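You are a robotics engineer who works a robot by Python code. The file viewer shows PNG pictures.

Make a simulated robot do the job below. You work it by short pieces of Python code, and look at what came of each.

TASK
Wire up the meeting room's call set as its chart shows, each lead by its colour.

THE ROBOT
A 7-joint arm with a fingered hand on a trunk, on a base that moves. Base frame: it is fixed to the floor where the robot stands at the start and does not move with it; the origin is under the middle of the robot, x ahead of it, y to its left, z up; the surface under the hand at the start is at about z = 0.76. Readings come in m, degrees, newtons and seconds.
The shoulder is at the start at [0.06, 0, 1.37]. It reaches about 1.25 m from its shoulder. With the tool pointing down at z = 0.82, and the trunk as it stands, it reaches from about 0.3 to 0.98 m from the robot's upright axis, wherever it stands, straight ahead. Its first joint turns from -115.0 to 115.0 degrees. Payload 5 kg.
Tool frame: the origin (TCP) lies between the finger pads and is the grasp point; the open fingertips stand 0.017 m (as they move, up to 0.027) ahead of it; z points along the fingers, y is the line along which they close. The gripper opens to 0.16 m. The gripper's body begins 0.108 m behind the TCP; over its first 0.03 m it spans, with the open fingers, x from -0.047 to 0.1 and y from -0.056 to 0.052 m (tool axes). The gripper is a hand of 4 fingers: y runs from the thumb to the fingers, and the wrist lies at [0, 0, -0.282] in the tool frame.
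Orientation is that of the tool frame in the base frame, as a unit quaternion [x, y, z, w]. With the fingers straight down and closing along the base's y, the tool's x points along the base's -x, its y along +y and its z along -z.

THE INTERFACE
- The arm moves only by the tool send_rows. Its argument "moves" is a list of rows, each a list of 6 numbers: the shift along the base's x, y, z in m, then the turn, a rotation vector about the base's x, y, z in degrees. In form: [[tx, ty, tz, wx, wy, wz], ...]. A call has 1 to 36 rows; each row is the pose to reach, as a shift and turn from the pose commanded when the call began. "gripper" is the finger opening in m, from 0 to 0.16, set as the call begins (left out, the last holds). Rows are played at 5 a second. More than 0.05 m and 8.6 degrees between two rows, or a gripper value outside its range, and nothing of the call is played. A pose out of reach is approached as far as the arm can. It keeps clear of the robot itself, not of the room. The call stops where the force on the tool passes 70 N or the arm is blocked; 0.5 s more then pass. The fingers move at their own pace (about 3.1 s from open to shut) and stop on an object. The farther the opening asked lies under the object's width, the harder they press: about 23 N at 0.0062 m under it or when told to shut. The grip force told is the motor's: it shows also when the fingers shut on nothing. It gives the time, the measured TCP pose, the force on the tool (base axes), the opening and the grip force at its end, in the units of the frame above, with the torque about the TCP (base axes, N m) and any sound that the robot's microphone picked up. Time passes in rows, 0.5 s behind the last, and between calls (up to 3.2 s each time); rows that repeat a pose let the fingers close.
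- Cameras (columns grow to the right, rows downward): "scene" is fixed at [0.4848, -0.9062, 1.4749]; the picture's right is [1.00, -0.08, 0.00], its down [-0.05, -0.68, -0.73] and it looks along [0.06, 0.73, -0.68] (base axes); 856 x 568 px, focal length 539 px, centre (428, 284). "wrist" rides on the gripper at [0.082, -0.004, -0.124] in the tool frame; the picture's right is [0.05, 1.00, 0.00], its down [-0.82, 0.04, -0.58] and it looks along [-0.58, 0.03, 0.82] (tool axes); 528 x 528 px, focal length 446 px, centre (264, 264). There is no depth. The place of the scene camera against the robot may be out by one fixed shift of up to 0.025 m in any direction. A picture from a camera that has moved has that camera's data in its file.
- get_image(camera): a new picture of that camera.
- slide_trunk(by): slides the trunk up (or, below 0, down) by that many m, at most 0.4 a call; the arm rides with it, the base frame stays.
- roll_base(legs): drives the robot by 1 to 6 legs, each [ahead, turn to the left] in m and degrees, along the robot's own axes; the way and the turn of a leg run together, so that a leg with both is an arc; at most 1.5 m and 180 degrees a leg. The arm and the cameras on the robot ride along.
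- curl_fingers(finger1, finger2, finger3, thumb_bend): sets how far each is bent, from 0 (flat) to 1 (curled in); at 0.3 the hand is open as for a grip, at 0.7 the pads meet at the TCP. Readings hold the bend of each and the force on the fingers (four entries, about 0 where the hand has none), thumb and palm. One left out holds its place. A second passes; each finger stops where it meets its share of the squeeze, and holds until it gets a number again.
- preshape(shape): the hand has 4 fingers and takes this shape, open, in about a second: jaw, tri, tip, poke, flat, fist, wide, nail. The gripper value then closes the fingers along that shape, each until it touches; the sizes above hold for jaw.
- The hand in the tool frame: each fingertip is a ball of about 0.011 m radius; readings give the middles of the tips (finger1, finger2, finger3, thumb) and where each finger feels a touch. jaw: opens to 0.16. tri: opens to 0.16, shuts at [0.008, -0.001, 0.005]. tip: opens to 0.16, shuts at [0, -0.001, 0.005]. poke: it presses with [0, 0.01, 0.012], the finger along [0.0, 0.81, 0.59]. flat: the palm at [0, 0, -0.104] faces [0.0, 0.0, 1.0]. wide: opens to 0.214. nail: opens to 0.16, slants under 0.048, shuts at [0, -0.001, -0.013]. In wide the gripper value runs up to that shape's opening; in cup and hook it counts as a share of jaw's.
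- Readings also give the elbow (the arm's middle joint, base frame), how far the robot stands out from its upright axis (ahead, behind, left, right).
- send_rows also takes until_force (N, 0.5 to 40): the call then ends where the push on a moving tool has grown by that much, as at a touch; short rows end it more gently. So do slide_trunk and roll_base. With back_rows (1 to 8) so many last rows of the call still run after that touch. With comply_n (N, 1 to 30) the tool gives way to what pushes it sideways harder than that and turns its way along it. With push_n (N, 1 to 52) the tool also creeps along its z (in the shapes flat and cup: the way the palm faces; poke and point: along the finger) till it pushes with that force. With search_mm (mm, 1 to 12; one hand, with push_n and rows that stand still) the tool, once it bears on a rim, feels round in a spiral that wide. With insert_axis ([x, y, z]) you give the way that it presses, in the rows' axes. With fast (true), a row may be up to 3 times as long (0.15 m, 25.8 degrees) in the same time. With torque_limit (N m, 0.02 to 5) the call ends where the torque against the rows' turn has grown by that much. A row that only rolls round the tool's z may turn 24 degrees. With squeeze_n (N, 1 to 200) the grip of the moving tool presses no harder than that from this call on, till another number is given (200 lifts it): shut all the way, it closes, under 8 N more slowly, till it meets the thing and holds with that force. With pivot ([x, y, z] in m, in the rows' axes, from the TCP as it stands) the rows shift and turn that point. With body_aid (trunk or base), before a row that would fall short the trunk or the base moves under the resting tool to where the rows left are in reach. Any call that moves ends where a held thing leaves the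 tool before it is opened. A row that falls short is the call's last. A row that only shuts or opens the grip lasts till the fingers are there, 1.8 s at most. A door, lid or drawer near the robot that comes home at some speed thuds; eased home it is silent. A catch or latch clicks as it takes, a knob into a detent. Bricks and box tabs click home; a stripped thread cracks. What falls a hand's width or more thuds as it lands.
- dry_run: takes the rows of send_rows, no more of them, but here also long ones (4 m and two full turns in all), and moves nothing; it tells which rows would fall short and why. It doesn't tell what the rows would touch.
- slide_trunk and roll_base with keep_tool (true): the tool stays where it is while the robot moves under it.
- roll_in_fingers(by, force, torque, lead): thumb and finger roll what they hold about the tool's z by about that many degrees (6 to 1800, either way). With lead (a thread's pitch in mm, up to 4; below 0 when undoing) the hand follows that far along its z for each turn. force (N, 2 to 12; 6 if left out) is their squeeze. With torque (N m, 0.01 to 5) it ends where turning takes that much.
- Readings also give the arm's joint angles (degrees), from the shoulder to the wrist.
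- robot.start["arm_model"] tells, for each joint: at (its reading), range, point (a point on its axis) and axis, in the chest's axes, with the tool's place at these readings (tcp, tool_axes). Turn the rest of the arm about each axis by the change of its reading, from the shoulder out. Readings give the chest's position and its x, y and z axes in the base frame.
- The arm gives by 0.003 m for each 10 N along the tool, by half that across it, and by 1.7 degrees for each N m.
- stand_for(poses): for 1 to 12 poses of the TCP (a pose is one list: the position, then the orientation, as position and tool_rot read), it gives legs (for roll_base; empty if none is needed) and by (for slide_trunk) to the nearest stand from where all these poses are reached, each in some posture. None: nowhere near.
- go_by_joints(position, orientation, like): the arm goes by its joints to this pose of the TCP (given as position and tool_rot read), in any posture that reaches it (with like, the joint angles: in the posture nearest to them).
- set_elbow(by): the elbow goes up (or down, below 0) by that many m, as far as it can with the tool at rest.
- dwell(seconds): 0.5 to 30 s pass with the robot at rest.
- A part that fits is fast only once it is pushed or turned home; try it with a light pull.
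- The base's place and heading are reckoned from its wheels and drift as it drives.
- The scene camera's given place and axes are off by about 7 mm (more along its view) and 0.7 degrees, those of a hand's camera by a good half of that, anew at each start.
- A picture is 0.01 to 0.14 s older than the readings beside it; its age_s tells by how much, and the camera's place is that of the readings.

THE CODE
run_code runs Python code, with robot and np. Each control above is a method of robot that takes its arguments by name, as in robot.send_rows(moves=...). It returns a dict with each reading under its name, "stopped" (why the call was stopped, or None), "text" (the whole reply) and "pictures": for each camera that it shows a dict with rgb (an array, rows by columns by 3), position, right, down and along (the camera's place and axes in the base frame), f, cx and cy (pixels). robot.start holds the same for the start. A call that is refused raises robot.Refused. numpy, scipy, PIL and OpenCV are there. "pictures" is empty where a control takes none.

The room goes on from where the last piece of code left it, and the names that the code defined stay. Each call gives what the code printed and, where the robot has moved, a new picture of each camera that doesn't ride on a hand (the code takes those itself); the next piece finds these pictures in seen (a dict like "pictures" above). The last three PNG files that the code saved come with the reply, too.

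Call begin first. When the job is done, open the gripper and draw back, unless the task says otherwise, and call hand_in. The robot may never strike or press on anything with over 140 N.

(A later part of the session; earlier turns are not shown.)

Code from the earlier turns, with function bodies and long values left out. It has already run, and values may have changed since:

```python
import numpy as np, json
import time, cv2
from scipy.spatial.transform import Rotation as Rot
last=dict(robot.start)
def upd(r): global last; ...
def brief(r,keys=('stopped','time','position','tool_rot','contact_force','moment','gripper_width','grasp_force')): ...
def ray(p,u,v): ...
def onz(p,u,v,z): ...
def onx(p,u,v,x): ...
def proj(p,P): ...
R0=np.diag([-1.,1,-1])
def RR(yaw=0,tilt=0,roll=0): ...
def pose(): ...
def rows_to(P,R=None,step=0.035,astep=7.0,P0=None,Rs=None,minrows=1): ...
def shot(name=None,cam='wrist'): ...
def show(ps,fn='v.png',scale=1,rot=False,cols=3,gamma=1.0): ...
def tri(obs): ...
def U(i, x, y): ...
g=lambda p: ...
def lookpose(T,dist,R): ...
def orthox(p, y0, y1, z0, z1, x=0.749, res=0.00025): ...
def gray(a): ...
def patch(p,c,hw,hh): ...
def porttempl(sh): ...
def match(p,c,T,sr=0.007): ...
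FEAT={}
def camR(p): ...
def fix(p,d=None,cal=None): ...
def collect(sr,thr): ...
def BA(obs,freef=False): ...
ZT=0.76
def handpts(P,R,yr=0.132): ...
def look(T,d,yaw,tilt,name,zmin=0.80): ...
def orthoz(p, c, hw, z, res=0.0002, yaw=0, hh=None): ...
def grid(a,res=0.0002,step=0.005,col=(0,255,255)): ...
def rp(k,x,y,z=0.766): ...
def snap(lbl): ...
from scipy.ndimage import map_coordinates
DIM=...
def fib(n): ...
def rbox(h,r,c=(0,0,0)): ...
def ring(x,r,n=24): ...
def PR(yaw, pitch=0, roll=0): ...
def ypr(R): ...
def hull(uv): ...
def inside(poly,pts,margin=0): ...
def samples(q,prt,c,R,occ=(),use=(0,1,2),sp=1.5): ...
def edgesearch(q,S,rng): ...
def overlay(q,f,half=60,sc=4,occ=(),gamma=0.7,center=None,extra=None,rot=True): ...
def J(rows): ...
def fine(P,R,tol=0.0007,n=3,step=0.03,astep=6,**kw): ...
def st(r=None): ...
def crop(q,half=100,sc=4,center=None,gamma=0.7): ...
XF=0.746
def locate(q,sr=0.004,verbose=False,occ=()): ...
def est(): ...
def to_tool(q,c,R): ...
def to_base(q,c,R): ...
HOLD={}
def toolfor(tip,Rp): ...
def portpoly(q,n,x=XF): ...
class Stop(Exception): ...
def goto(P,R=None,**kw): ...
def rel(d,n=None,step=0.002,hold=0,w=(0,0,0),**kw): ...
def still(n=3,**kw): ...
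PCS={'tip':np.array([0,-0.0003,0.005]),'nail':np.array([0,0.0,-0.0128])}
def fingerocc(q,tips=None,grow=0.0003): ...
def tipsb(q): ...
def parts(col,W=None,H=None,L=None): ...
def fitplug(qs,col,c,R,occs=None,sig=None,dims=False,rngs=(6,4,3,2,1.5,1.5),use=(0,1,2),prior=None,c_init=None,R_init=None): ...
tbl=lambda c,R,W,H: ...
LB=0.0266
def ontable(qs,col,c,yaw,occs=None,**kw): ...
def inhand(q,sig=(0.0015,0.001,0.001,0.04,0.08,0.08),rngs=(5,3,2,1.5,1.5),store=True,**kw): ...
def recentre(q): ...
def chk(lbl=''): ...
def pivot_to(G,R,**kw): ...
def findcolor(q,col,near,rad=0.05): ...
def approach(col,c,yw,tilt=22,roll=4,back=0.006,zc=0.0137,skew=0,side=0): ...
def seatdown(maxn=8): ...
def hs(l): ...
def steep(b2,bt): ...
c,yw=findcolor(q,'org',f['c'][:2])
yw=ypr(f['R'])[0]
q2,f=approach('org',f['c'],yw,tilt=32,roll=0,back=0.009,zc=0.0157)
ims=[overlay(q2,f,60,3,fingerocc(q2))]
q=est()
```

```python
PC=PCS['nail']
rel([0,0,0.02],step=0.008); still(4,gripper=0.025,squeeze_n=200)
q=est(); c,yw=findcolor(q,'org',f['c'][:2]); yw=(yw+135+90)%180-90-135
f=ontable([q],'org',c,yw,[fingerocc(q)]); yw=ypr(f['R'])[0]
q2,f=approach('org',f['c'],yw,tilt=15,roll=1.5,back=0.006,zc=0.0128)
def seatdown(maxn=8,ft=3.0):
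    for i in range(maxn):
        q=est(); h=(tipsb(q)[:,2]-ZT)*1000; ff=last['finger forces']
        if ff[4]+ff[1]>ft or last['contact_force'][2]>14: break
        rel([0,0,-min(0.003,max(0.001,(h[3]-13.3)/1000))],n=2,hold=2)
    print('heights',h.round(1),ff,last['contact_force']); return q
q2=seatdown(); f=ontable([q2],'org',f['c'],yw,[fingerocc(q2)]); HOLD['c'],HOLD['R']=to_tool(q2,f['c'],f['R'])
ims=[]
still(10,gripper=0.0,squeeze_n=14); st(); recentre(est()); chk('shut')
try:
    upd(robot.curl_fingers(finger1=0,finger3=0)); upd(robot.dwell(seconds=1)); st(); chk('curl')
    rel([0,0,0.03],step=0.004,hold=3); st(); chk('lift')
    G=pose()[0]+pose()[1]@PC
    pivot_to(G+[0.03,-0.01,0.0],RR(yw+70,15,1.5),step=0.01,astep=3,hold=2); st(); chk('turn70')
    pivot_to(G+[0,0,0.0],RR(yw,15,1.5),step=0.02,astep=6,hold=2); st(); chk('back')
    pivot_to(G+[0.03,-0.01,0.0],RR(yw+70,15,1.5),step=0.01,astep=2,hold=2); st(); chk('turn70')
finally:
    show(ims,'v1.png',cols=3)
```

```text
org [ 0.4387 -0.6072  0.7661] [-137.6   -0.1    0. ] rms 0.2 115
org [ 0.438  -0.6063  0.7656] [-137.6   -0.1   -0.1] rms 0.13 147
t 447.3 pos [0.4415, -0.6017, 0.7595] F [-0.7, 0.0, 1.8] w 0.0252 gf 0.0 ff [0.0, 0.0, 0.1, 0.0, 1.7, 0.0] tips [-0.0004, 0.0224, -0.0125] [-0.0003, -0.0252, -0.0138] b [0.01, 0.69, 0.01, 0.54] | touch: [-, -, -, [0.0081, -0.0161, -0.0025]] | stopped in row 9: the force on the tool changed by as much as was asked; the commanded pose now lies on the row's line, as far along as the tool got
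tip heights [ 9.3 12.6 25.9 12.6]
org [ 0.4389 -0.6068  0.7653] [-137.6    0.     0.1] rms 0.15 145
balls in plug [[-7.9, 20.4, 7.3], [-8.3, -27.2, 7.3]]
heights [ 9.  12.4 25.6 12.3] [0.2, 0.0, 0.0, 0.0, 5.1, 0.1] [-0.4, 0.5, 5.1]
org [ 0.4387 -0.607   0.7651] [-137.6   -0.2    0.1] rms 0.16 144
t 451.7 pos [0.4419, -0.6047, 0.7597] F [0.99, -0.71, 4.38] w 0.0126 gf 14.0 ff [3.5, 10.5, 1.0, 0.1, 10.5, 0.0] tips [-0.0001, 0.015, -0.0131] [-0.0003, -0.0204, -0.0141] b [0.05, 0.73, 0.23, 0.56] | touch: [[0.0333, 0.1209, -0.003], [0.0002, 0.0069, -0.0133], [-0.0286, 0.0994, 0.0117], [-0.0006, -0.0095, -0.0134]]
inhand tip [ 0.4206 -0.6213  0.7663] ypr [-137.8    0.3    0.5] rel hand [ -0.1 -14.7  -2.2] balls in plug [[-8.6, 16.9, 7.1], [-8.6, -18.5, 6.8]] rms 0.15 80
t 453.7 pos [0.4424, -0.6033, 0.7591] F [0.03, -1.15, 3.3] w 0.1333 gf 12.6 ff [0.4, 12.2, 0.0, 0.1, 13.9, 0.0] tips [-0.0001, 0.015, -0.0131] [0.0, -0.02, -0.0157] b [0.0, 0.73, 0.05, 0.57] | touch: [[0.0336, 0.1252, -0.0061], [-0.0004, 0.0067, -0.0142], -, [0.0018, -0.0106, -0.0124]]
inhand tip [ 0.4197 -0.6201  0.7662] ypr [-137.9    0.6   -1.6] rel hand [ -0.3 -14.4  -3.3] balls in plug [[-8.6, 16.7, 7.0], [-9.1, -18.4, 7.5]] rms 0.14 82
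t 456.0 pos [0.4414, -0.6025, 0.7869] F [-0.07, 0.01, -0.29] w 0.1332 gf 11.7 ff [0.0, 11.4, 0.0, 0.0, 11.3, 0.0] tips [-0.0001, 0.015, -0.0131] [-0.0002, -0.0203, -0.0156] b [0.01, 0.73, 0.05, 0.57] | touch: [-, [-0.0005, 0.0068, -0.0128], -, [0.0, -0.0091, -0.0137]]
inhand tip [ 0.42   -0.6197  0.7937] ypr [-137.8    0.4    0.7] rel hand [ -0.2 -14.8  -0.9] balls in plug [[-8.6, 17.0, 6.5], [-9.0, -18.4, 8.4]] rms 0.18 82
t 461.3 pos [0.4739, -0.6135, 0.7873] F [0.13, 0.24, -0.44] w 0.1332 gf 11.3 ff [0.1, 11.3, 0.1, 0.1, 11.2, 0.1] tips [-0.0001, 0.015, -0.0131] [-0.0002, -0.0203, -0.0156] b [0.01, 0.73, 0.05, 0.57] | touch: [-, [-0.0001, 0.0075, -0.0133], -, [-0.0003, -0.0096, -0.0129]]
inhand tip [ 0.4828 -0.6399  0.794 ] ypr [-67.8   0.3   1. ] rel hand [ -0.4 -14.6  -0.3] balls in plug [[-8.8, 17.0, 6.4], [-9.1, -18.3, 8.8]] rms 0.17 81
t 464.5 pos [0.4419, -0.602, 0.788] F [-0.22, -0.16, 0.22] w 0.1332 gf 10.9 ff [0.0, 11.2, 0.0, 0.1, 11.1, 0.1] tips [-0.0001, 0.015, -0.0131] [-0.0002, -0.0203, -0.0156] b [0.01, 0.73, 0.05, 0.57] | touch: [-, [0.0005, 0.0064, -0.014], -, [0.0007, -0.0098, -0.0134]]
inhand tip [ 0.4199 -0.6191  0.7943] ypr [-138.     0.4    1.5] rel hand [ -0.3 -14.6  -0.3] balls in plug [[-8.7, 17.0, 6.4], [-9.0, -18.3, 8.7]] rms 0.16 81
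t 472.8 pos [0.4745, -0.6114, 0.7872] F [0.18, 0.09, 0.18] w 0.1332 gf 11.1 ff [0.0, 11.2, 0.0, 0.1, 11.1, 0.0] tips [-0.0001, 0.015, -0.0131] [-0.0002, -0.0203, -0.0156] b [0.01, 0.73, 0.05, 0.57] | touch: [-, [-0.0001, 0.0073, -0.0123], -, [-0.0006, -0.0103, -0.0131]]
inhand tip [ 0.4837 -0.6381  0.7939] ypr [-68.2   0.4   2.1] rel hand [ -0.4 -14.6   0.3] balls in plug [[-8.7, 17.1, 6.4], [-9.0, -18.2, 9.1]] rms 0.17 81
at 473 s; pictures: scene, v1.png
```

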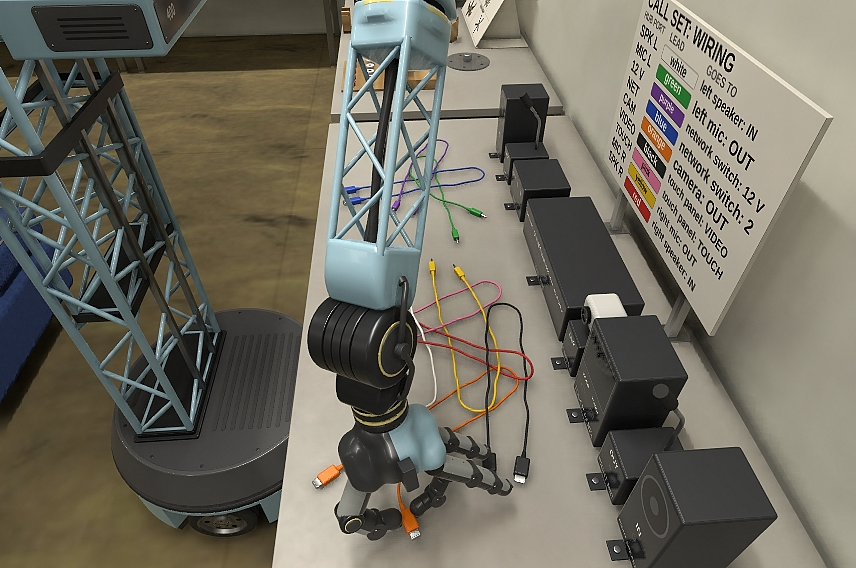

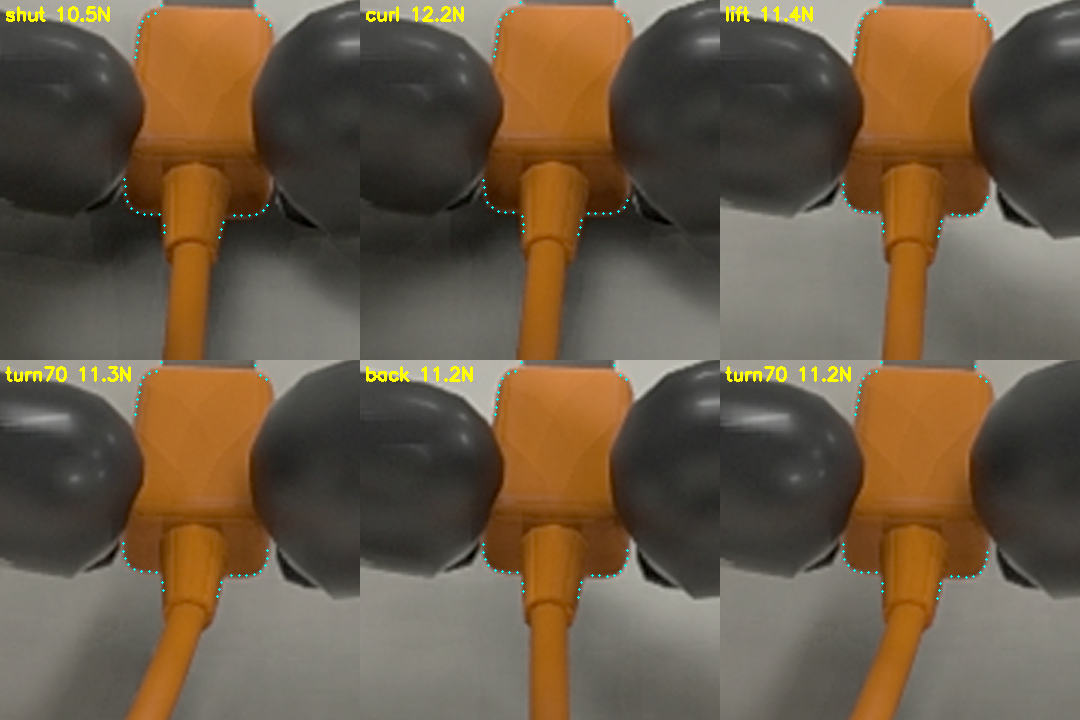

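```python
def tipnow():
    P,R=pose(); c=P+R@HOLD['c']; Rp=R@HOLD['R']; return c+Rp[:,0]*(LB/2+DIM[HOLD['col']][2][0]),Rp
def carry(tip,yaw,pitch=0,roll=0,step=0.012,astep=4,**kw):
    P,R=toolfor(tip,PR(yaw,pitch,roll)); return goto(P,R,step=step,astep=astep,**kw)
def chk(lbl='',port=None,loc=False,**kw):
    q=est()
    if port or loc: q=locate(q,verbose=True,occ=fingerocc(q)+[plugocc(q)])
    f=inhand(q,**kw); a=overlay(q,f,80,3,fingerocc(q),center=proj(q,q['Pt']+q['Rt']@(PC+[-0.008,0,0.008])),extra=[(portpoly(q,port),(255,0,0))] if port else None)
    cv2.putText(a,'%s %.1fN'%(lbl,last['finger forces'][1]),(5,20),0,0.6,(255,255,0),2); ims.append(a); return q,f
def plugocc(q):
    c,R=to_base(q,HOLD['c'],HOLD['R']); uv=proj(q,np.concatenate(parts(HOLD['col']))@R.T+c); return uv[hull(uv)]
ims=[]
try:
    carry([0.50,-0.60,0.825],-60)
    carry([0.56,-0.43,0.83],-15,hold=2); chk('a')
    carry([0.64,-0.24,0.83],4,hold=2); chk('b')
    carry([0.70,-0.168,0.815],4)
    carry([XF-0.022,-0.166,0.7995],4,hold=4); st(); q,f=chk('c',port='hCAM'); print(tipsb(q))
finally:
    show(ims+[est()['rgb'][::-1,::-1]],'v1.png',cols=4)
```

```text
inhand tip [ 0.5606 -0.4296  0.8301] ypr [-15.2  -0.5  -1. ] rel hand [ -0.4 -15.2  -0.4] balls in plug [[-8.5, 17.0, 6.3], [-8.8, -18.3, 8.5]] rms 0.18 81
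inhand tip [ 0.6409 -0.2396  0.8331] ypr [2.8 3.1 0.2] rel hand [ -1.6 -12.2  -0.6] balls in plug [[-10.1, 17.7, 5.0], [-9.0, -17.2, 8.2]] rms 0.19 85
goto None pos [ 0.6726 -0.1699  0.8081] err 0.0035 0.24 F [0.3, -0.1, 0.6]
t 485.1 pos [0.6948, -0.1638, 0.7926] F [0.16, -0.28, 0.11] w 0.1329 gf 8.9 ff [0.0, 8.8, 0.0, 0.0, 9.3, 0.1] tips [0.0006, 0.0146, -0.0123] [-0.0002, -0.0203, -0.0156] b [0.01, 0.73, 0.0, 0.57] | touch: [-, [-0.0034, 0.006, -0.0041], -, [-0.0011, -0.0105, -0.0036]]
locate ['h12', 'l_h12', 'hNET', 'l_hNET', 'hCAM', 'l_hCAM', 'l_hVID'] d [ 0.   0.8 -0.2] [-0.01  0.    0.01] res 0.05
inhand tip [ 0.7235 -0.1642  0.8009] ypr [ 4.9  2.8 -0.5] rel hand [-0.4 -9.7 -0.8] balls in plug [[-9.6, 17.5, 5.2], [-9.1, -17.4, 8.2]] rms 0.22 89
[[ 0.6497 -0.0417  0.8009]
 [ 0.69   -0.1494  0.8045]
 [ 0.7092 -0.037   0.8143]
 [ 0.6933 -0.1842  0.8077]]
at 485 s; pictures: scene
```

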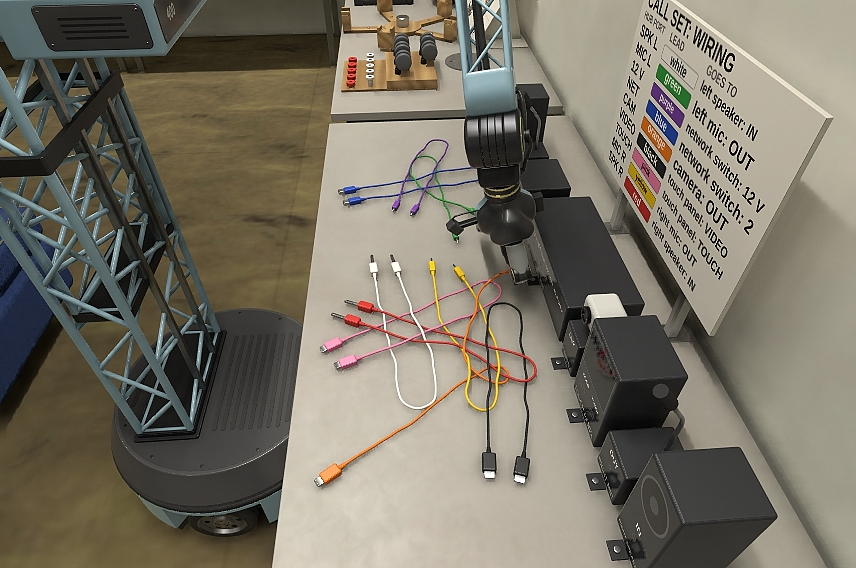

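```python
show(ims+[est()['rgb'][::-1,::-1]],'v2.png',cols=2)
```

```text
at 485 s; pictures: v2.png
```

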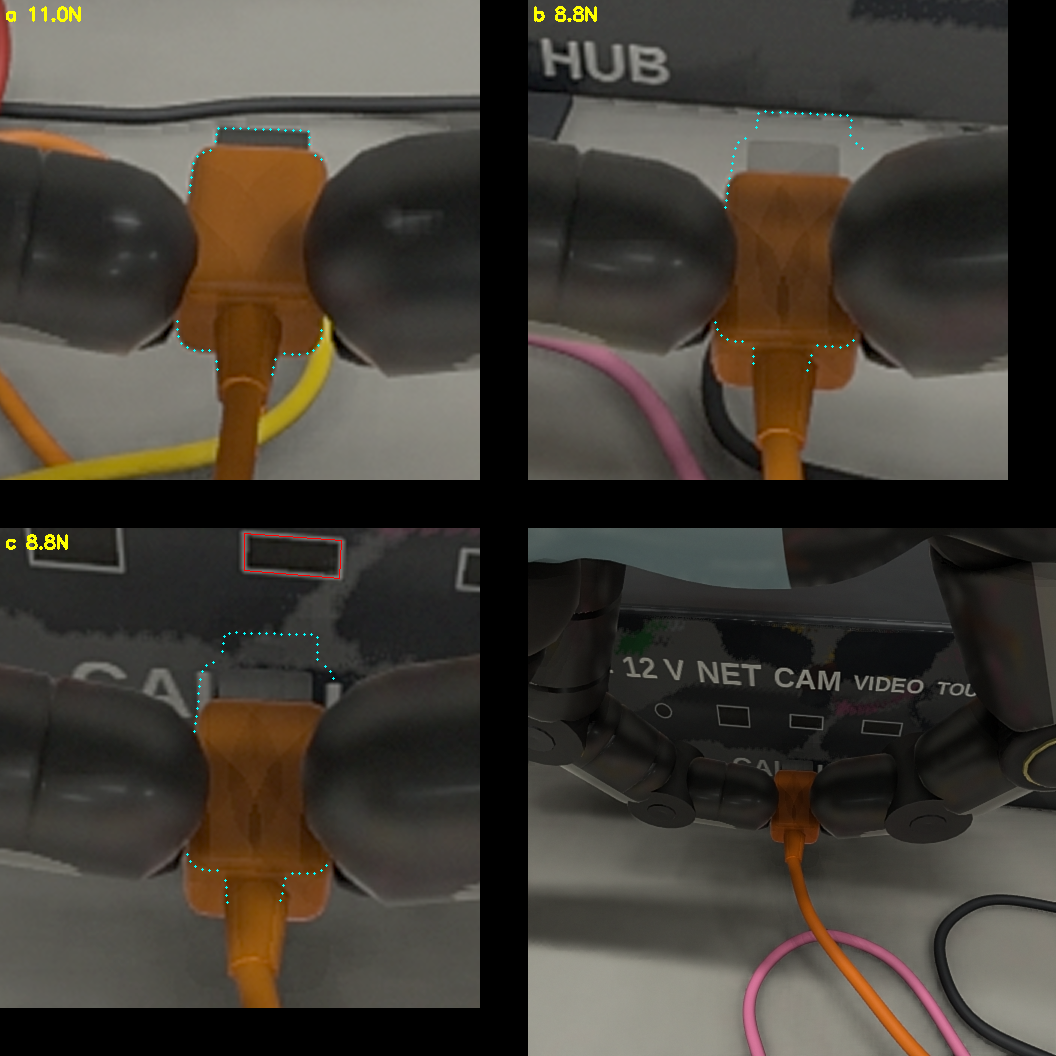

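```python
def edgescore(q,col,c,R,occ):
    S=samples(q,parts(col),c,R,occ,sp=2.0); e,w=edgesearch(q,S,1.5)
    d=np.linalg.norm(e-np.array([s[4] for s in S]),axis=1)
    return float(np.mean(w*np.exp(-(d/0.8)**2/2)))
def refit(q,dzs=(0,0.002,0.004,0.006,0.008),dps=(0,),dxs=(0,),sig=(0.002,0.0012,0.0015,0.04,0.1,0.06)):
    occ=fingerocc(q); best=[]
    for dz in dzs:
        for dp in dps:
            for dx in dxs:
                ct=HOLD['c']+[dx,0,dz]; Rt=HOLD['R']@PR(0,dp)
                c,R=to_base(q,ct,Rt)
                try: f=fitplug([q],HOLD['col'],c,R,[occ],sig=list(sig),rngs=(5,3,2,1.5))
                except Exception as e: continue
                best.append((edgescore(q,HOLD['col'],f['c'],f['R'],occ),dz,dp,dx,f))
    best.sort(key=lambda t:-t[0])
    for b in best[:4]: print(round(b[0],2),b[1:4],b[4]['c'],ypr(b[4]['R']).round(1))
    f=best[0][4]; HOLD['c'],HOLD['R']=to_tool(q,f['c'],f['R']); return inhand(q,rngs=(2,1.5))
q=locate(est(),occ=fingerocc(q)+[plugocc(q)])
f=refit(q,dzs=(0.004,0.006,0.008),dps=(-5,0,6),dxs=(0,0.003))
sc=shot(cam='scene')
show([overlay(q,f,80,4,fingerocc(q)),cv2.resize(sc['rgb'][230:310,480:560],None,fx=8,fy=8,interpolation=cv2.INTER_CUBIC)],'v1.png')
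```

```text
0.89 (0.008, 6, 0) [ 0.7021 -0.1658  0.7919] [6.  6.9 1.9]
0.89 (0.008, 0, 0) [ 0.702  -0.1658  0.7919] [6.  6.8 1.8]
0.89 (0.008, -5, 0) [ 0.702  -0.1658  0.7919] [6.  6.7 1.9]
0.89 (0.006, 6, 0.003) [ 0.701  -0.1659  0.7928] [6.1 6.8 2.9]
inhand tip [ 0.7241 -0.1634  0.7945] ypr [6.  6.8 2.5] rel hand [ 0.7 -5.7  2.4] balls in plug [[-8.7, 18.1, 12.9], [-8.7, -16.7, 17.7]] rms 0.15 101
at 485 s; pictures: v1.png
```

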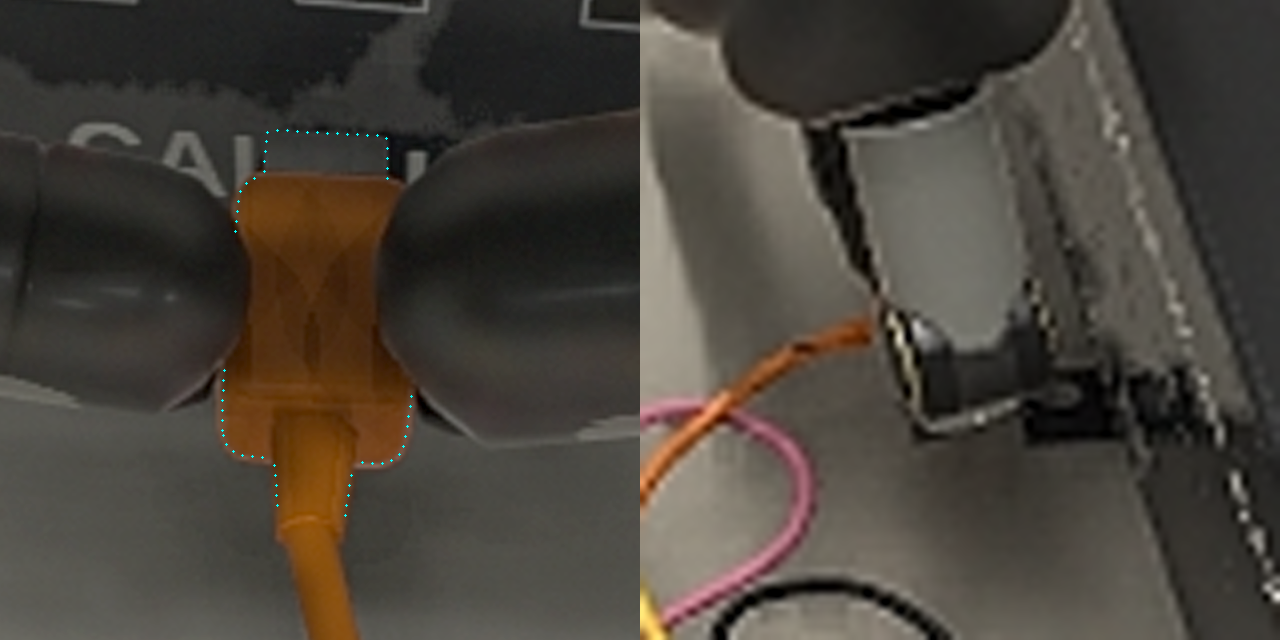

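```python
def meas(lbl='',port=None,quiet=False,**kw):
    q=est(); q=locate(q,occ=fingerocc(q)+[plugocc(q)],sr=0.003)
    import io,contextlib
    if quiet:
        with contextlib.redirect_stdout(io.StringIO()): f=inhand(q,**kw)
    else: f=inhand(q,**kw)
    f['score']=edgescore(q,HOLD['col'],f['c'],f['R'],fingerocc(q))
    return q,f
def pic(q,f,port,lbl='',half=64,sc=4):
    a=overlay(q,f,half,sc,fingerocc(q),center=proj(q,f['c']+f['R'][:,0]*0.008),extra=[(portpoly(q,port),(255,0,0))] if port else None,gamma=0.55)
    cv2.putText(a,'%s %.1fN'%(lbl,last['finger forces'][1]),(5,20),0,0.6,(255,255,0),2); ims.append(a)
def align(port,gap,yaw=0,pitch=0,roll=0,off=(0,0),tol=0.0004,n=6,sig=(0.0005,0.001,0.0005,0.02,0.04,0.03)):
    X=FEAT[port]['X']; T=np.array([XF-gap,X[1]+off[0],X[2]+off[1]]); Rp=PR(yaw,pitch,0 if roll is None else roll)
    for i in range(n):
        q,f=meas(quiet=True,sig=sig)
        if roll is None: Rp=PR(yaw,pitch,ypr(f['R'])[2])
        e=T-f['tip']; w=Rot.from_matrix(Rp@f['R'].T).as_rotvec(degrees=True)
        print(' align',np.round(e*1000,1),np.round(w,1),'score',round(f['score'],2))
        if f['score']<0.5: raise Stop('poor fit')
        if np.abs(e[1:]).max()<tol and abs(e[0])<0.0015 and np.abs(w).max()<1.0: break
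        if i==n-1: break
        if np.abs(w).max()<0.7: w=w*0
        Rw=Rot.from_rotvec(w,degrees=True).as_matrix(); d=T-Rw@(f['tip']-q['Pt'])-q['Pt']
        r=rel(d,step=0.004,w=w,hold=3,n=int(max(1,np.ceil(np.linalg.norm(d)/0.004),np.ceil(np.linalg.norm(w)/2))))
        if r['stopped']: st(); raise Stop(r['stopped'])
    return q,f
ims=[]
q,f=align('hCAM',0.012,yaw=5,pitch=1.5,n=3)
q,f=align('hCAM',0.005,yaw=5,pitch=1.5); pic(q,f,'hCAM'); st(); print(tipsb(q))
show(ims+[q['rgb'][::-1,::-1]],'v1.png')
```

```text
align [10.  -0.9  4.9] [-3.   5.2 -1.2] score 0.89
 align [ 0.9 -0.2 -1.1] [-0.5  0.3 -0.4] score 0.81
 align [ 0.  -0.1 -0.1] [-0.9  0.6 -0.4] score 0.77
 align [ 7.2 -0.2 -0.3] [-1.3  0.3 -0.5] score 0.77
 align [-0.1 -0.5  0. ] [-0.2  0.  -0. ] score 0.81
 align [ 1.1  0.3 -1. ] [-0.9  1.5 -0.1] score 0.83
 align [-0.5  0.5  0.3] [-0.  -1.1 -0.2] score 0.83
 align [ 0.9  0.  -1.7] [0.4 3.9 0.2] score 0.81
 align [-0.4 -1.1 -1.3] [-0.7  3.3 -0.2] score 0.8
t 492.5 pos [0.7138, -0.164, 0.7981] F [-0.29, -0.24, 0.0] w 0.1329 gf 9.5 ff [0.1, 8.8, 0.0, 0.0, 9.2, 0.0] tips [0.0001, 0.013, -0.0126] [-0.0002, -0.0203, -0.0156] b [0.01, 0.73, 0.0, 0.57] | touch: [-, [-0.0042, 0.0053, -0.0036], -, [-0.0012, -0.0105, -0.0042]]
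[[ 0.6724 -0.0393  0.8036]
 [ 0.712  -0.149   0.8099]
 [ 0.7334 -0.0352  0.806 ]
 [ 0.7147 -0.1819  0.815 ]]
at 493 s; pictures: scene, v1.png
```

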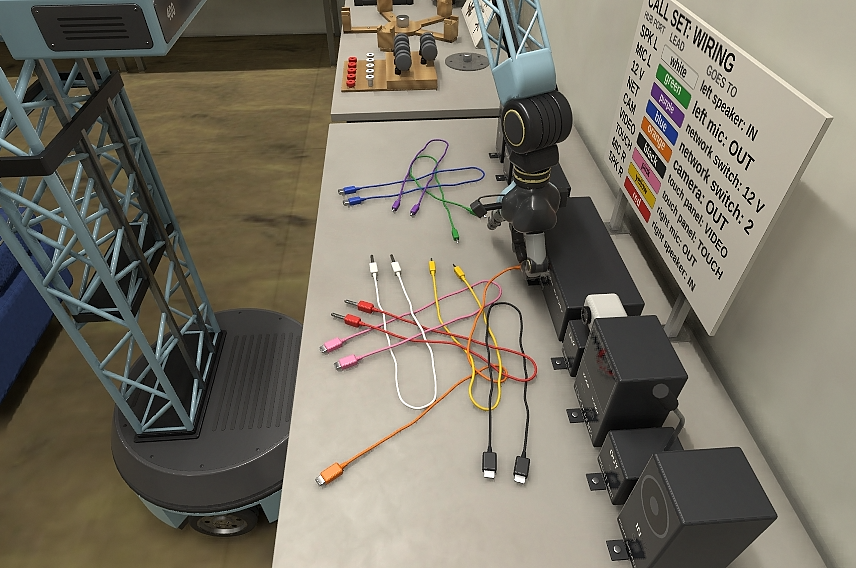

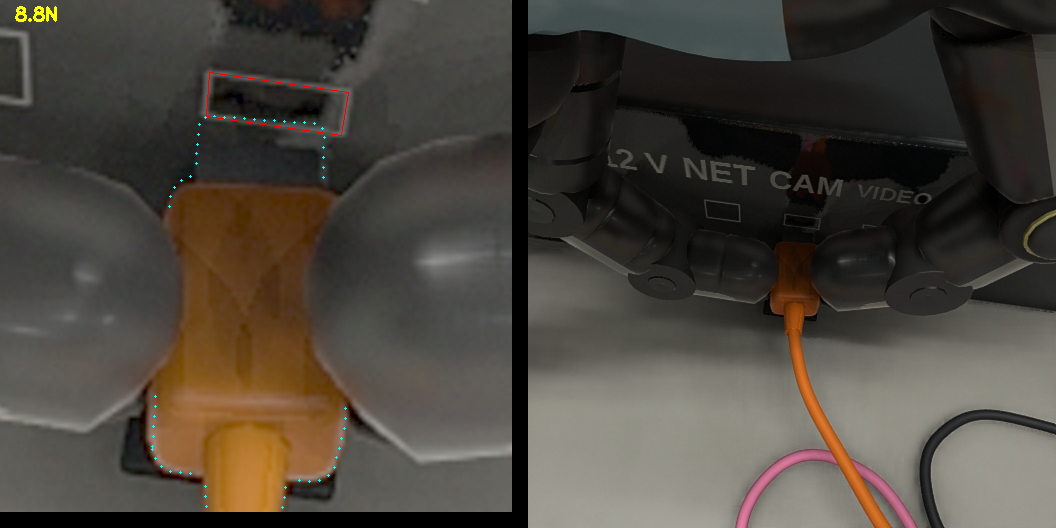

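```python
def samples(q,prt,c,R,occ=(),use=(0,1,2),sp=1.5):
    polys=[];out=[]
    for P in prt:
        uv=proj(q,P@R.T+c); idx=hull(uv); polys.append((idx,uv[idx]))
    cab=proj(q,np.r_[ring(-0.0235,0.003),ring(-0.05,0.005)]@R.T+c); cab=cab[hull(cab)]
    behind=(q['position']-c)@R[:,0]<0.013
    for k in use:
        idx,pl=polys[k]; nx=np.roll(np.arange(len(idx)),-1); seg=pl[nx]-pl; ln=np.linalg.norm(seg,axis=1); cum=np.r_[0,np.cumsum(ln)]
        s=np.arange(0,cum[-1],sp); j=np.minimum(np.searchsorted(cum,s,side='right')-1,len(idx)-1); t=(s-cum[j])/np.maximum(ln[j],1e-9)
        uv=pl[j]+seg[j]*t[:,None]; n=np.stack([seg[j,1],-seg[j,0]],1)/np.maximum(ln[j],1e-9)[:,None]
        n*=np.sign(((uv-pl.mean(0))*n).sum(1))[:,None]
        ok=(uv.min(1)>8)&(uv[:,0]<q['rgb'].shape[1]-8)&(uv[:,1]<q['rgb'].shape[0]-8)
        for m in range(len(prt)):
            if m!=k and not(k==0 and m==2 and behind): ok&=~inside(polys[m][1],uv,1.2)
        ok&=~inside(cab,uv,1.0)
        for o in occ: ok&=~inside(o,uv,1.5)
        out+= [(k,idx[j[i]],idx[nx[j[i]]],t[i],uv[i],n[i]) for i in np.nonzero(ok)[0]]
    return out
CHR={'org':[1,0.1,-1],'grn':[-0.6,1,-0.4],'yel':[0.6,0.4,-1],'red':[1,-0.5,-0.5],'pnk':[0.8,-0.9,0.1],'pur':[0.2,-0.9,0.7],'blu':[-0.7,-0.3,1]}
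CUR={'col':None}
def edgesearch(q,S,rng):
    if 'lg' not in q: q['lg']=cv2.GaussianBlur(q['rgb'].astype(np.float32),(0,0),0.6)
    im=q['lg']; uv=np.array([s[4] for s in S]); n=np.array([s[5] for s in S]); tg=np.stack([-n[:,1],n[:,0]],1); k=np.array([s[0] for s in S])
    d=np.arange(-rng-0.5,rng+0.51,0.25); V=0
    for o in(-1.5,0,1.5):
        pts=uv[:,None]+n[:,None]*d[None,:,None]+tg[:,None]*o-0.5
        V=V+np.stack([map_coordinates(im[...,ch],[pts[...,1],pts[...,0]],order=1,mode='nearest') for ch in range(3)],-1)/3
    G=V[:,4:]-V[:,:-4]; d=d[2:-2]; lv=np.sqrt(V.mean((1,2))+10)[:,None]
    g=np.abs(G.mean(-1))/lv/2/0.45
    col=CUR['col']
    if col in CHR:
        v=np.array(CHR[col],float); v-=v.mean(); v/=np.linalg.norm(v)
        gc=np.maximum(-(G@v),0)/lv/2/0.35; g=np.where((k<2)[:,None],gc,g)
    elif col=='wht': g=np.where((k<2)[:,None],np.maximum(-G.mean(-1),0)/lv/2/0.45,g)
    sc=g*np.exp(-(d/(rng*0.9))**2/2); j=sc.argmax(1); ar=np.arange(len(S)); gi=g[ar,j]
    jj=np.clip(j,1,len(d)-2); a,b,c=g[ar,jj-1],g[ar,jj],g[ar,jj+1]; den=a-2*b+c
    sub=np.clip(np.where(den<-1e-6,0.5*(a-c)/np.minimum(den,-1e-6),0),-1,1)*0.25
    return uv+n*(d[j]+sub)[:,None],np.clip(gi,0,1)*((j>0)&(j<len(d)-1))
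_fitplug=fitplug
def fitplug(qs,col,*a,**k): CUR['col']=col; return _fitplug(qs,col,*a,**k)
def edgescore(q,col,c,R,occ,use=(0,1)):
    CUR['col']=col; S=samples(q,parts(col),c,R,occ,use=use,sp=2.0); e,w=edgesearch(q,S,1.5)
    d=np.linalg.norm(e-np.array([s[4] for s in S]),axis=1)
    return float(np.mean(w*np.exp(-(d/0.8)**2/2)))
# recalibrate apparent sizes with the on-table close view
for qq in (q2,):
    qq.pop('lg',None)
    g=fitplug([qq],'org',[0.4387,-0.607,ZT+0.0055],PR(-137.6),[fingerocc(qq)],sig=[0.003,0.003,0.001,0.002,0.002,0.1],dims=True,prior=tbl,use=(0,1)); print(g['L'],g['W'],g['H'],g['rms'],g['c'])
    g2=fitplug([qq],'org',g['c'],g['R'],[fingerocc(qq)],sig=[0.004]*3+[0.1]*3,use=(0,1)); print('free',g2['c'],ypr(g2['R']),g2['sd'][:6])
q=locate(est(),occ=fingerocc(q)+[plugocc(q)])
f=inhand(q,sig=(0.002,0.002,0.002,0.1,0.15,0.1),use=(0,1),rngs=(6,5,3,2,1.5,1.5)); print(f['sd'][:6], ypr(q['Rt']@R0.T))
show([overlay(qq,g,64,4,fingerocc(qq)),overlay(q,f,64,4,fingerocc(q),gamma=0.5)],'v1.png')
```

```text
0.027358988795170028 0.01628230578246207 0.011109873347533807 0.1863181523685568 [ 0.4389 -0.6067  0.7656]
free [ 0.4383 -0.6074  0.7647] [-137.8749    3.6961   -0.7902] [0.0005 0.0001 0.0005 0.0122 0.0138 0.0039]
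inhand tip [ 0.741  -0.1634  0.7988] ypr [ 4.6 -2.2 -1.9] rel hand [ 0.3 -4.3  1.8] balls in plug [[-5.9, 16.3, 10.6], [-5.9, -16.9, 14.7]] rms 0.2 86
[0.0004 0.0001 0.0007 0.015  0.0202 0.0054] [ 4.5888  2.0934 -3.7554]
at 493 s; pictures: v1.png
```

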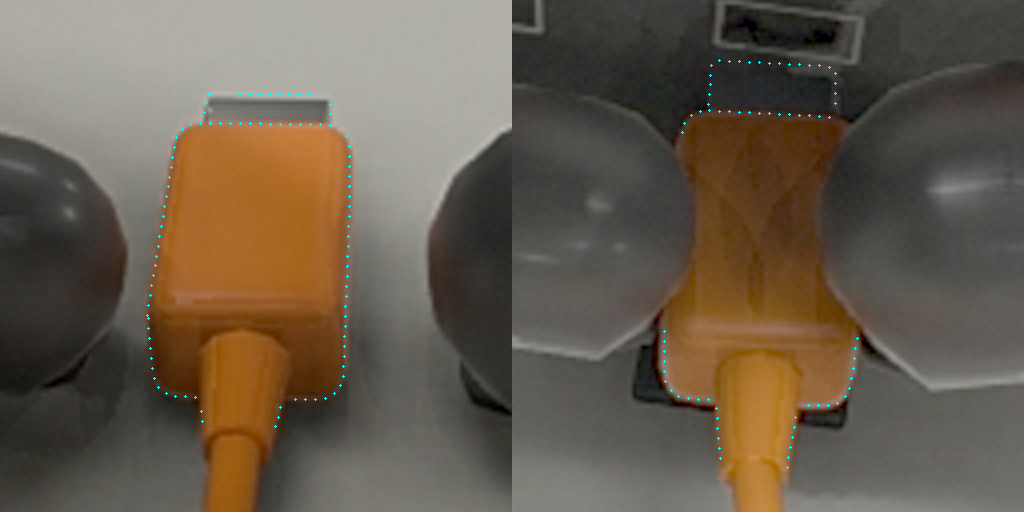

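```python
LB=0.0273; DIM['org'][:2]=[0.0163,0.0111]
for use in [(0,1),(0,1,2)]:
    g2=fitplug([q2],'org',g['c'],g['R'],[fingerocc(q2)],sig=[0.004]*3+[0.1]*3,use=use); print('table check',use,g2['c'],ypr(g2['R']))
rel([-0.035,0,0.012],step=0.007,hold=3)
q=est(); ims=[]
for use in [(0,1),(0,1,2)]:
    f=inhand(q,sig=(0.002,0.002,0.002,0.1,0.15,0.1),use=use,rngs=(4,3,2,1.5,1.5)); ims.append(overlay(q,f,64,4,fingerocc(q),gamma=0.6))
st(); show(ims,'v1.png')
```

```text
table check (0, 1) [ 0.4386 -0.6071  0.7651] [-137.5928    0.739    -0.9415]
table check (0, 1, 2) [ 0.4394 -0.6061  0.7662] [-137.2749   -1.4808    0.6308]
inhand tip [ 0.707  -0.1645  0.8086] ypr [ 4.4 -6.  -2.5] rel hand [ 0.4 -8.2  1.3] balls in plug [[-6.7, 16.2, 10.3], [-7.1, -17.0, 14.1]] rms 0.2 84
inhand tip [ 0.7073 -0.1643  0.8084] ypr [ 4.7 -5.4 -2.1] rel hand [ 0.7 -7.5  1.8] balls in plug [[-6.9, 16.3, 10.7], [-7.4, -16.9, 14.7]] rms 0.25 115
t 494.4 pos [0.6791, -0.1641, 0.8094] F [0.33, -0.17, 0.04] w 0.1329 gf 9.2 ff [0.1, 8.9, 0.0, 0.0, 9.3, 0.0] tips [0.0001, 0.013, -0.0126] [-0.0002, -0.0203, -0.0156] b [0.01, 0.73, 0.0, 0.57] | touch: [-, [-0.004, 0.0058, -0.0038], -, [-0.0023, -0.0109, -0.0029]]
at 494 s; pictures: scene, v1.png
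```

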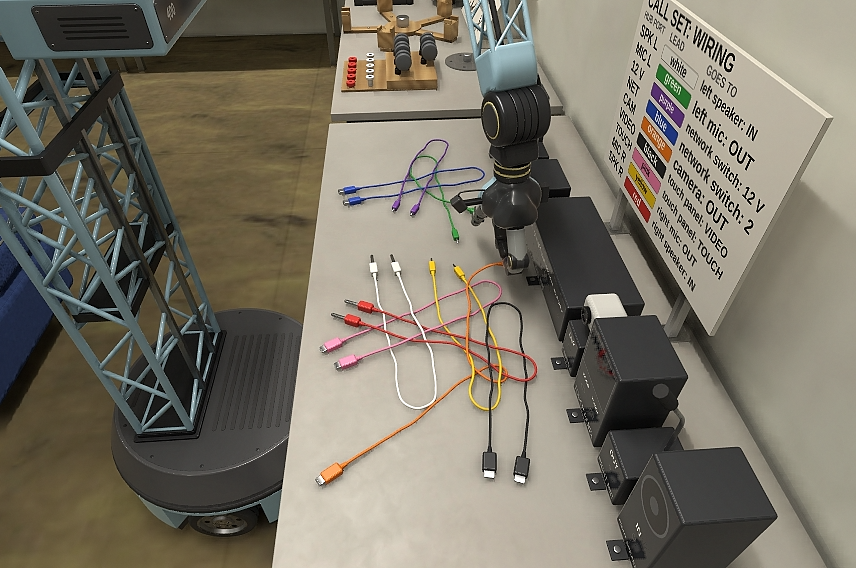

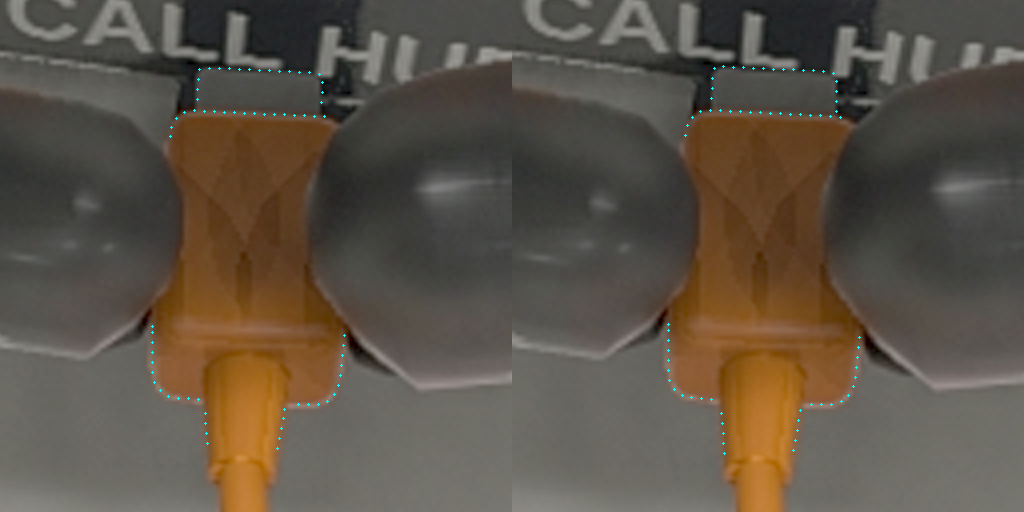

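```python
def held(q):
    c,R=to_base(q,HOLD['c'],HOLD['R']); f=dict(c=c,R=R,col=HOLD['col']); f['tip']=c+R[:,0]*(LB/2+DIM[f['col']][2][0]); f['score']=edgescore(q,f['col'],c,R,fingerocc(q)); return f
def meas():
    q=est(); q=locate(q,occ=fingerocc(q)+[plugocc(q)],sr=0.003); return q,held(q)
def align(port,gap,yaw=0,pitch=0,roll=0,off=(0,0),tol=0.0004,n=6,minscore=0.3):
    X=FEAT[port]['X']; T=np.array([XF-gap,X[1]+off[0],X[2]+off[1]]); Rp=PR(yaw,pitch,0 if roll is None else roll)
    for i in range(n):
        q,f=meas()
        if roll is None: Rp=PR(yaw,pitch,ypr(f['R'])[2])
        e=T-f['tip']; w=Rot.from_matrix(Rp@f['R'].T).as_rotvec(degrees=True)
        done=np.abs(e[1:]).max()<tol and abs(e[0])<0.0015 and np.abs(w).max()<0.8
        if done or i==n-1: print(' align',i,np.round(e*1000,1),np.round(w,1),'score',round(f['score'],2)); break
        if f['score']<minscore: print('plug moved in hand? score',f['score']); pic(q,f,port); raise Stop('poor fit')
        if np.abs(w).max()<0.6: w=w*0
        Rw=Rot.from_rotvec(w,degrees=True).as_matrix(); d=T-Rw@(f['tip']-q['Pt'])-q['Pt']
        if np.linalg.norm(d)<0.002: d=d*0.8
        r=rel(d,w=w,hold=3,n=int(max(1,np.ceil(np.linalg.norm(d)/0.004),np.ceil(np.linalg.norm(w)/2))))
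        if r['stopped']: st(); raise Stop(r['stopped'])
    return q,f
def report(port,lbl=''):
    q,f=meas(); X=FEAT[port]['X']
    print(lbl,'depth %.1f dy %.1f dz %.1f'%((f['tip'][0]-XF)*1000,(f['tip'][1]-X[1])*1000,(f['tip'][2]-X[2])*1000),'ypr',ypr(f['R']).round(1),'score %.2f'%f['score'],'f3x %.4f'%(tipsb(q)[2][0]+0.011),'F',last.get('mean force',last['contact_force']),'ff',last['finger forces'],last.get('heard',''),(last['stopped'] or '')[:40]); pic(q,f,port,lbl); return q,f
ims=[]
try:
    align('hCAM',0.014,yaw=5,pitch=1,n=3)
    align('hCAM',0.004,yaw=5,pitch=1); report('hCAM','pre')
    for i in range(3):
        r=rel([0.003,0,0],step=0.001,hold=2,until_force=4); report('hCAM','in%d'%i)
        if r['stopped']: break
finally:
    show(ims,'v1.png',cols=2)
```

```text
align 2 [ 0.2 -0.  -0.9] [-0.   0.   0.1] score 0.94
 align 5 [-0.6 -0.4 -0. ] [0.  0.1 0.1] score 0.93
pre depth -3.4 dy 0.4 dz 0.0 ypr [ 4.9  1.1 -0. ] score 0.92 f3x 0.7441 F [-0.21, 0.03, 0.02] ff [0.1, 8.8, 0.1, 0.1, 9.2, 0.0]  
in0 depth -1.3 dy 0.3 dz 0.4 ypr [4.8 1.  0. ] score 0.83 f3x 0.7463 F [-1.06, -0.34, -0.18] ff [0.0, 8.9, 0.0, 0.1, 9.0, 0.1]  
in1 depth 0.1 dy 0.5 dz 0.1 ypr [ 4.9  1.1 -0.1] score 0.80 f3x 0.7462 F [-3.02, -1.03, -0.33] ff [0.0, 8.3, 0.5, 0.0, 9.1, 0.0]  
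in2 depth 1.3 dy 0.8 dz 0.6 ypr [5.3 1.2 0. ] score 0.69 f3x 0.7478 F [-2.7, -0.9, 0.0] ff [0.0, 6.9, 2.4, 0.1, 8.4, 0.1]  stopped in row 3: the force on the tool
at 506 s; pictures: scene, v1.png
```

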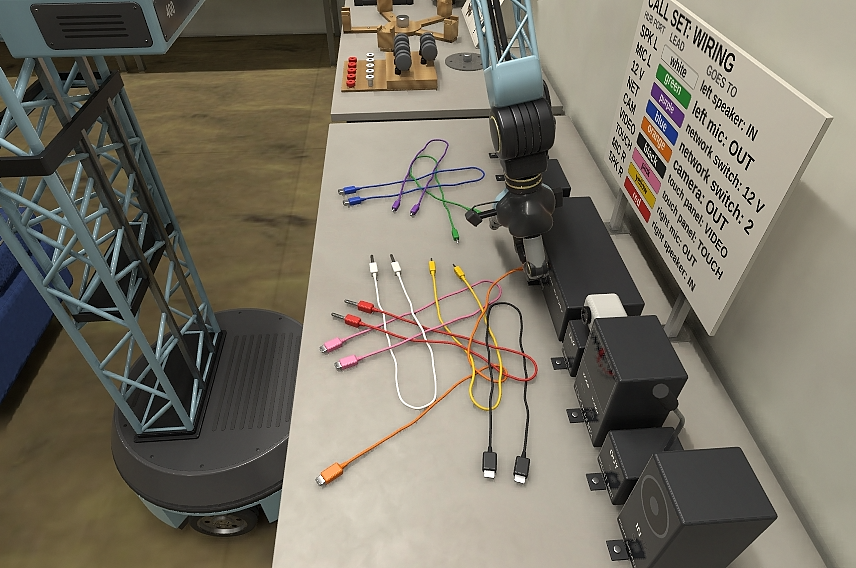

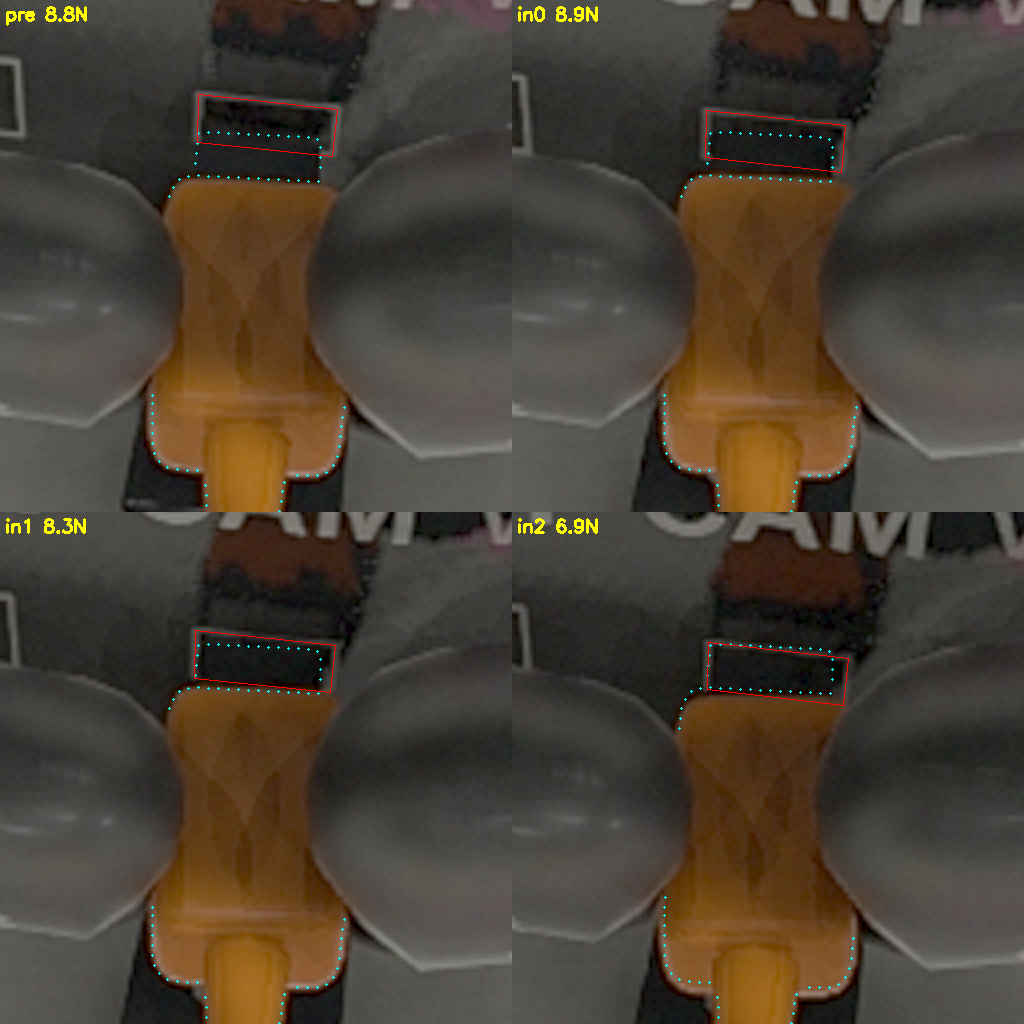

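```python
def lead(c,R,col):
    return (parts(col)[2]@R.T+c)[:,0].max()
def touchfit(q,port,pen=0.0002):
    col=HOLD['col']
    f=inhand(q,sig=(0.003,0.001,0.003,0.02,0.03,0.03),use=(0,1),rngs=(4,3,2,1.5,1.5),prior=lambda c,R,W,H:[(lead(c,R,col)-XF-pen)/0.00005])
    print('  tip off port mm',np.round((f['tip']-FEAT[port]['X'])*1000,1)); return f
ims=[]
q,f=meas(); f=touchfit(q,'hCAM'); pic(q,f,'hCAM','touch')
try:
    rel([-0.004,0,0],step=0.002,hold=2)
    q,f=meas(); f=inhand(q,sig=(0.0005,0.001,0.0005,0.02,0.02,0.03),use=(0,1),rngs=(3,2,1.5))
    align('hCAM',0.003,yaw=6,pitch=1,off=(-0.0002,0)); report('hCAM','pre')
    for i in range(3):
        r=rel([0.003,0,0],step=0.001,hold=2,until_force=4); report('hCAM','in%d'%i)
        if r['stopped']: break
finally:
    show(ims,'v1.png',cols=3)
```

```text
inhand tip [ 0.7457 -0.1638  0.8017] ypr [ 4.9  3.1 -1.9] rel hand [ 0.3 -5.7 -0.1] balls in plug [[-5.0, 17.0, 9.8], [-6.1, -16.1, 12.7]] rms 0.26 88
  tip off port mm [-0.4  0.5  2.2]
inhand tip [ 0.7413 -0.1637  0.802 ] ypr [ 4.4  3.5 -3.1] rel hand [ 0.2 -5.1 -1.4] balls in plug [[-4.8, 16.7, 10.1], [-5.9, -16.4, 12.3]] rms 0.2 86
 align 5 [-0.1 -0.3 -0.2] [0.1 0.  0.2] score 0.94
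pre depth -3.0 dy -0.0 dz 0.2 ypr [ 5.8  1.  -0.1] score 0.94 f3x 0.7455 F [-0.14, 0.21, -0.2] ff [0.0, 8.0, 0.0, 0.1, 7.8, 0.0]  
in0 depth -2.2 dy 0.2 dz 0.2 ypr [ 5.9  1.  -0.1] score 0.94 f3x 0.7459 F [-0.5, -0.5, 0.4] ff [0.0, 8.3, 0.4, 0.0, 7.9, 0.0]  stopped in row 4: the force on the tool
at 514 s; pictures: scene, v1.png
```

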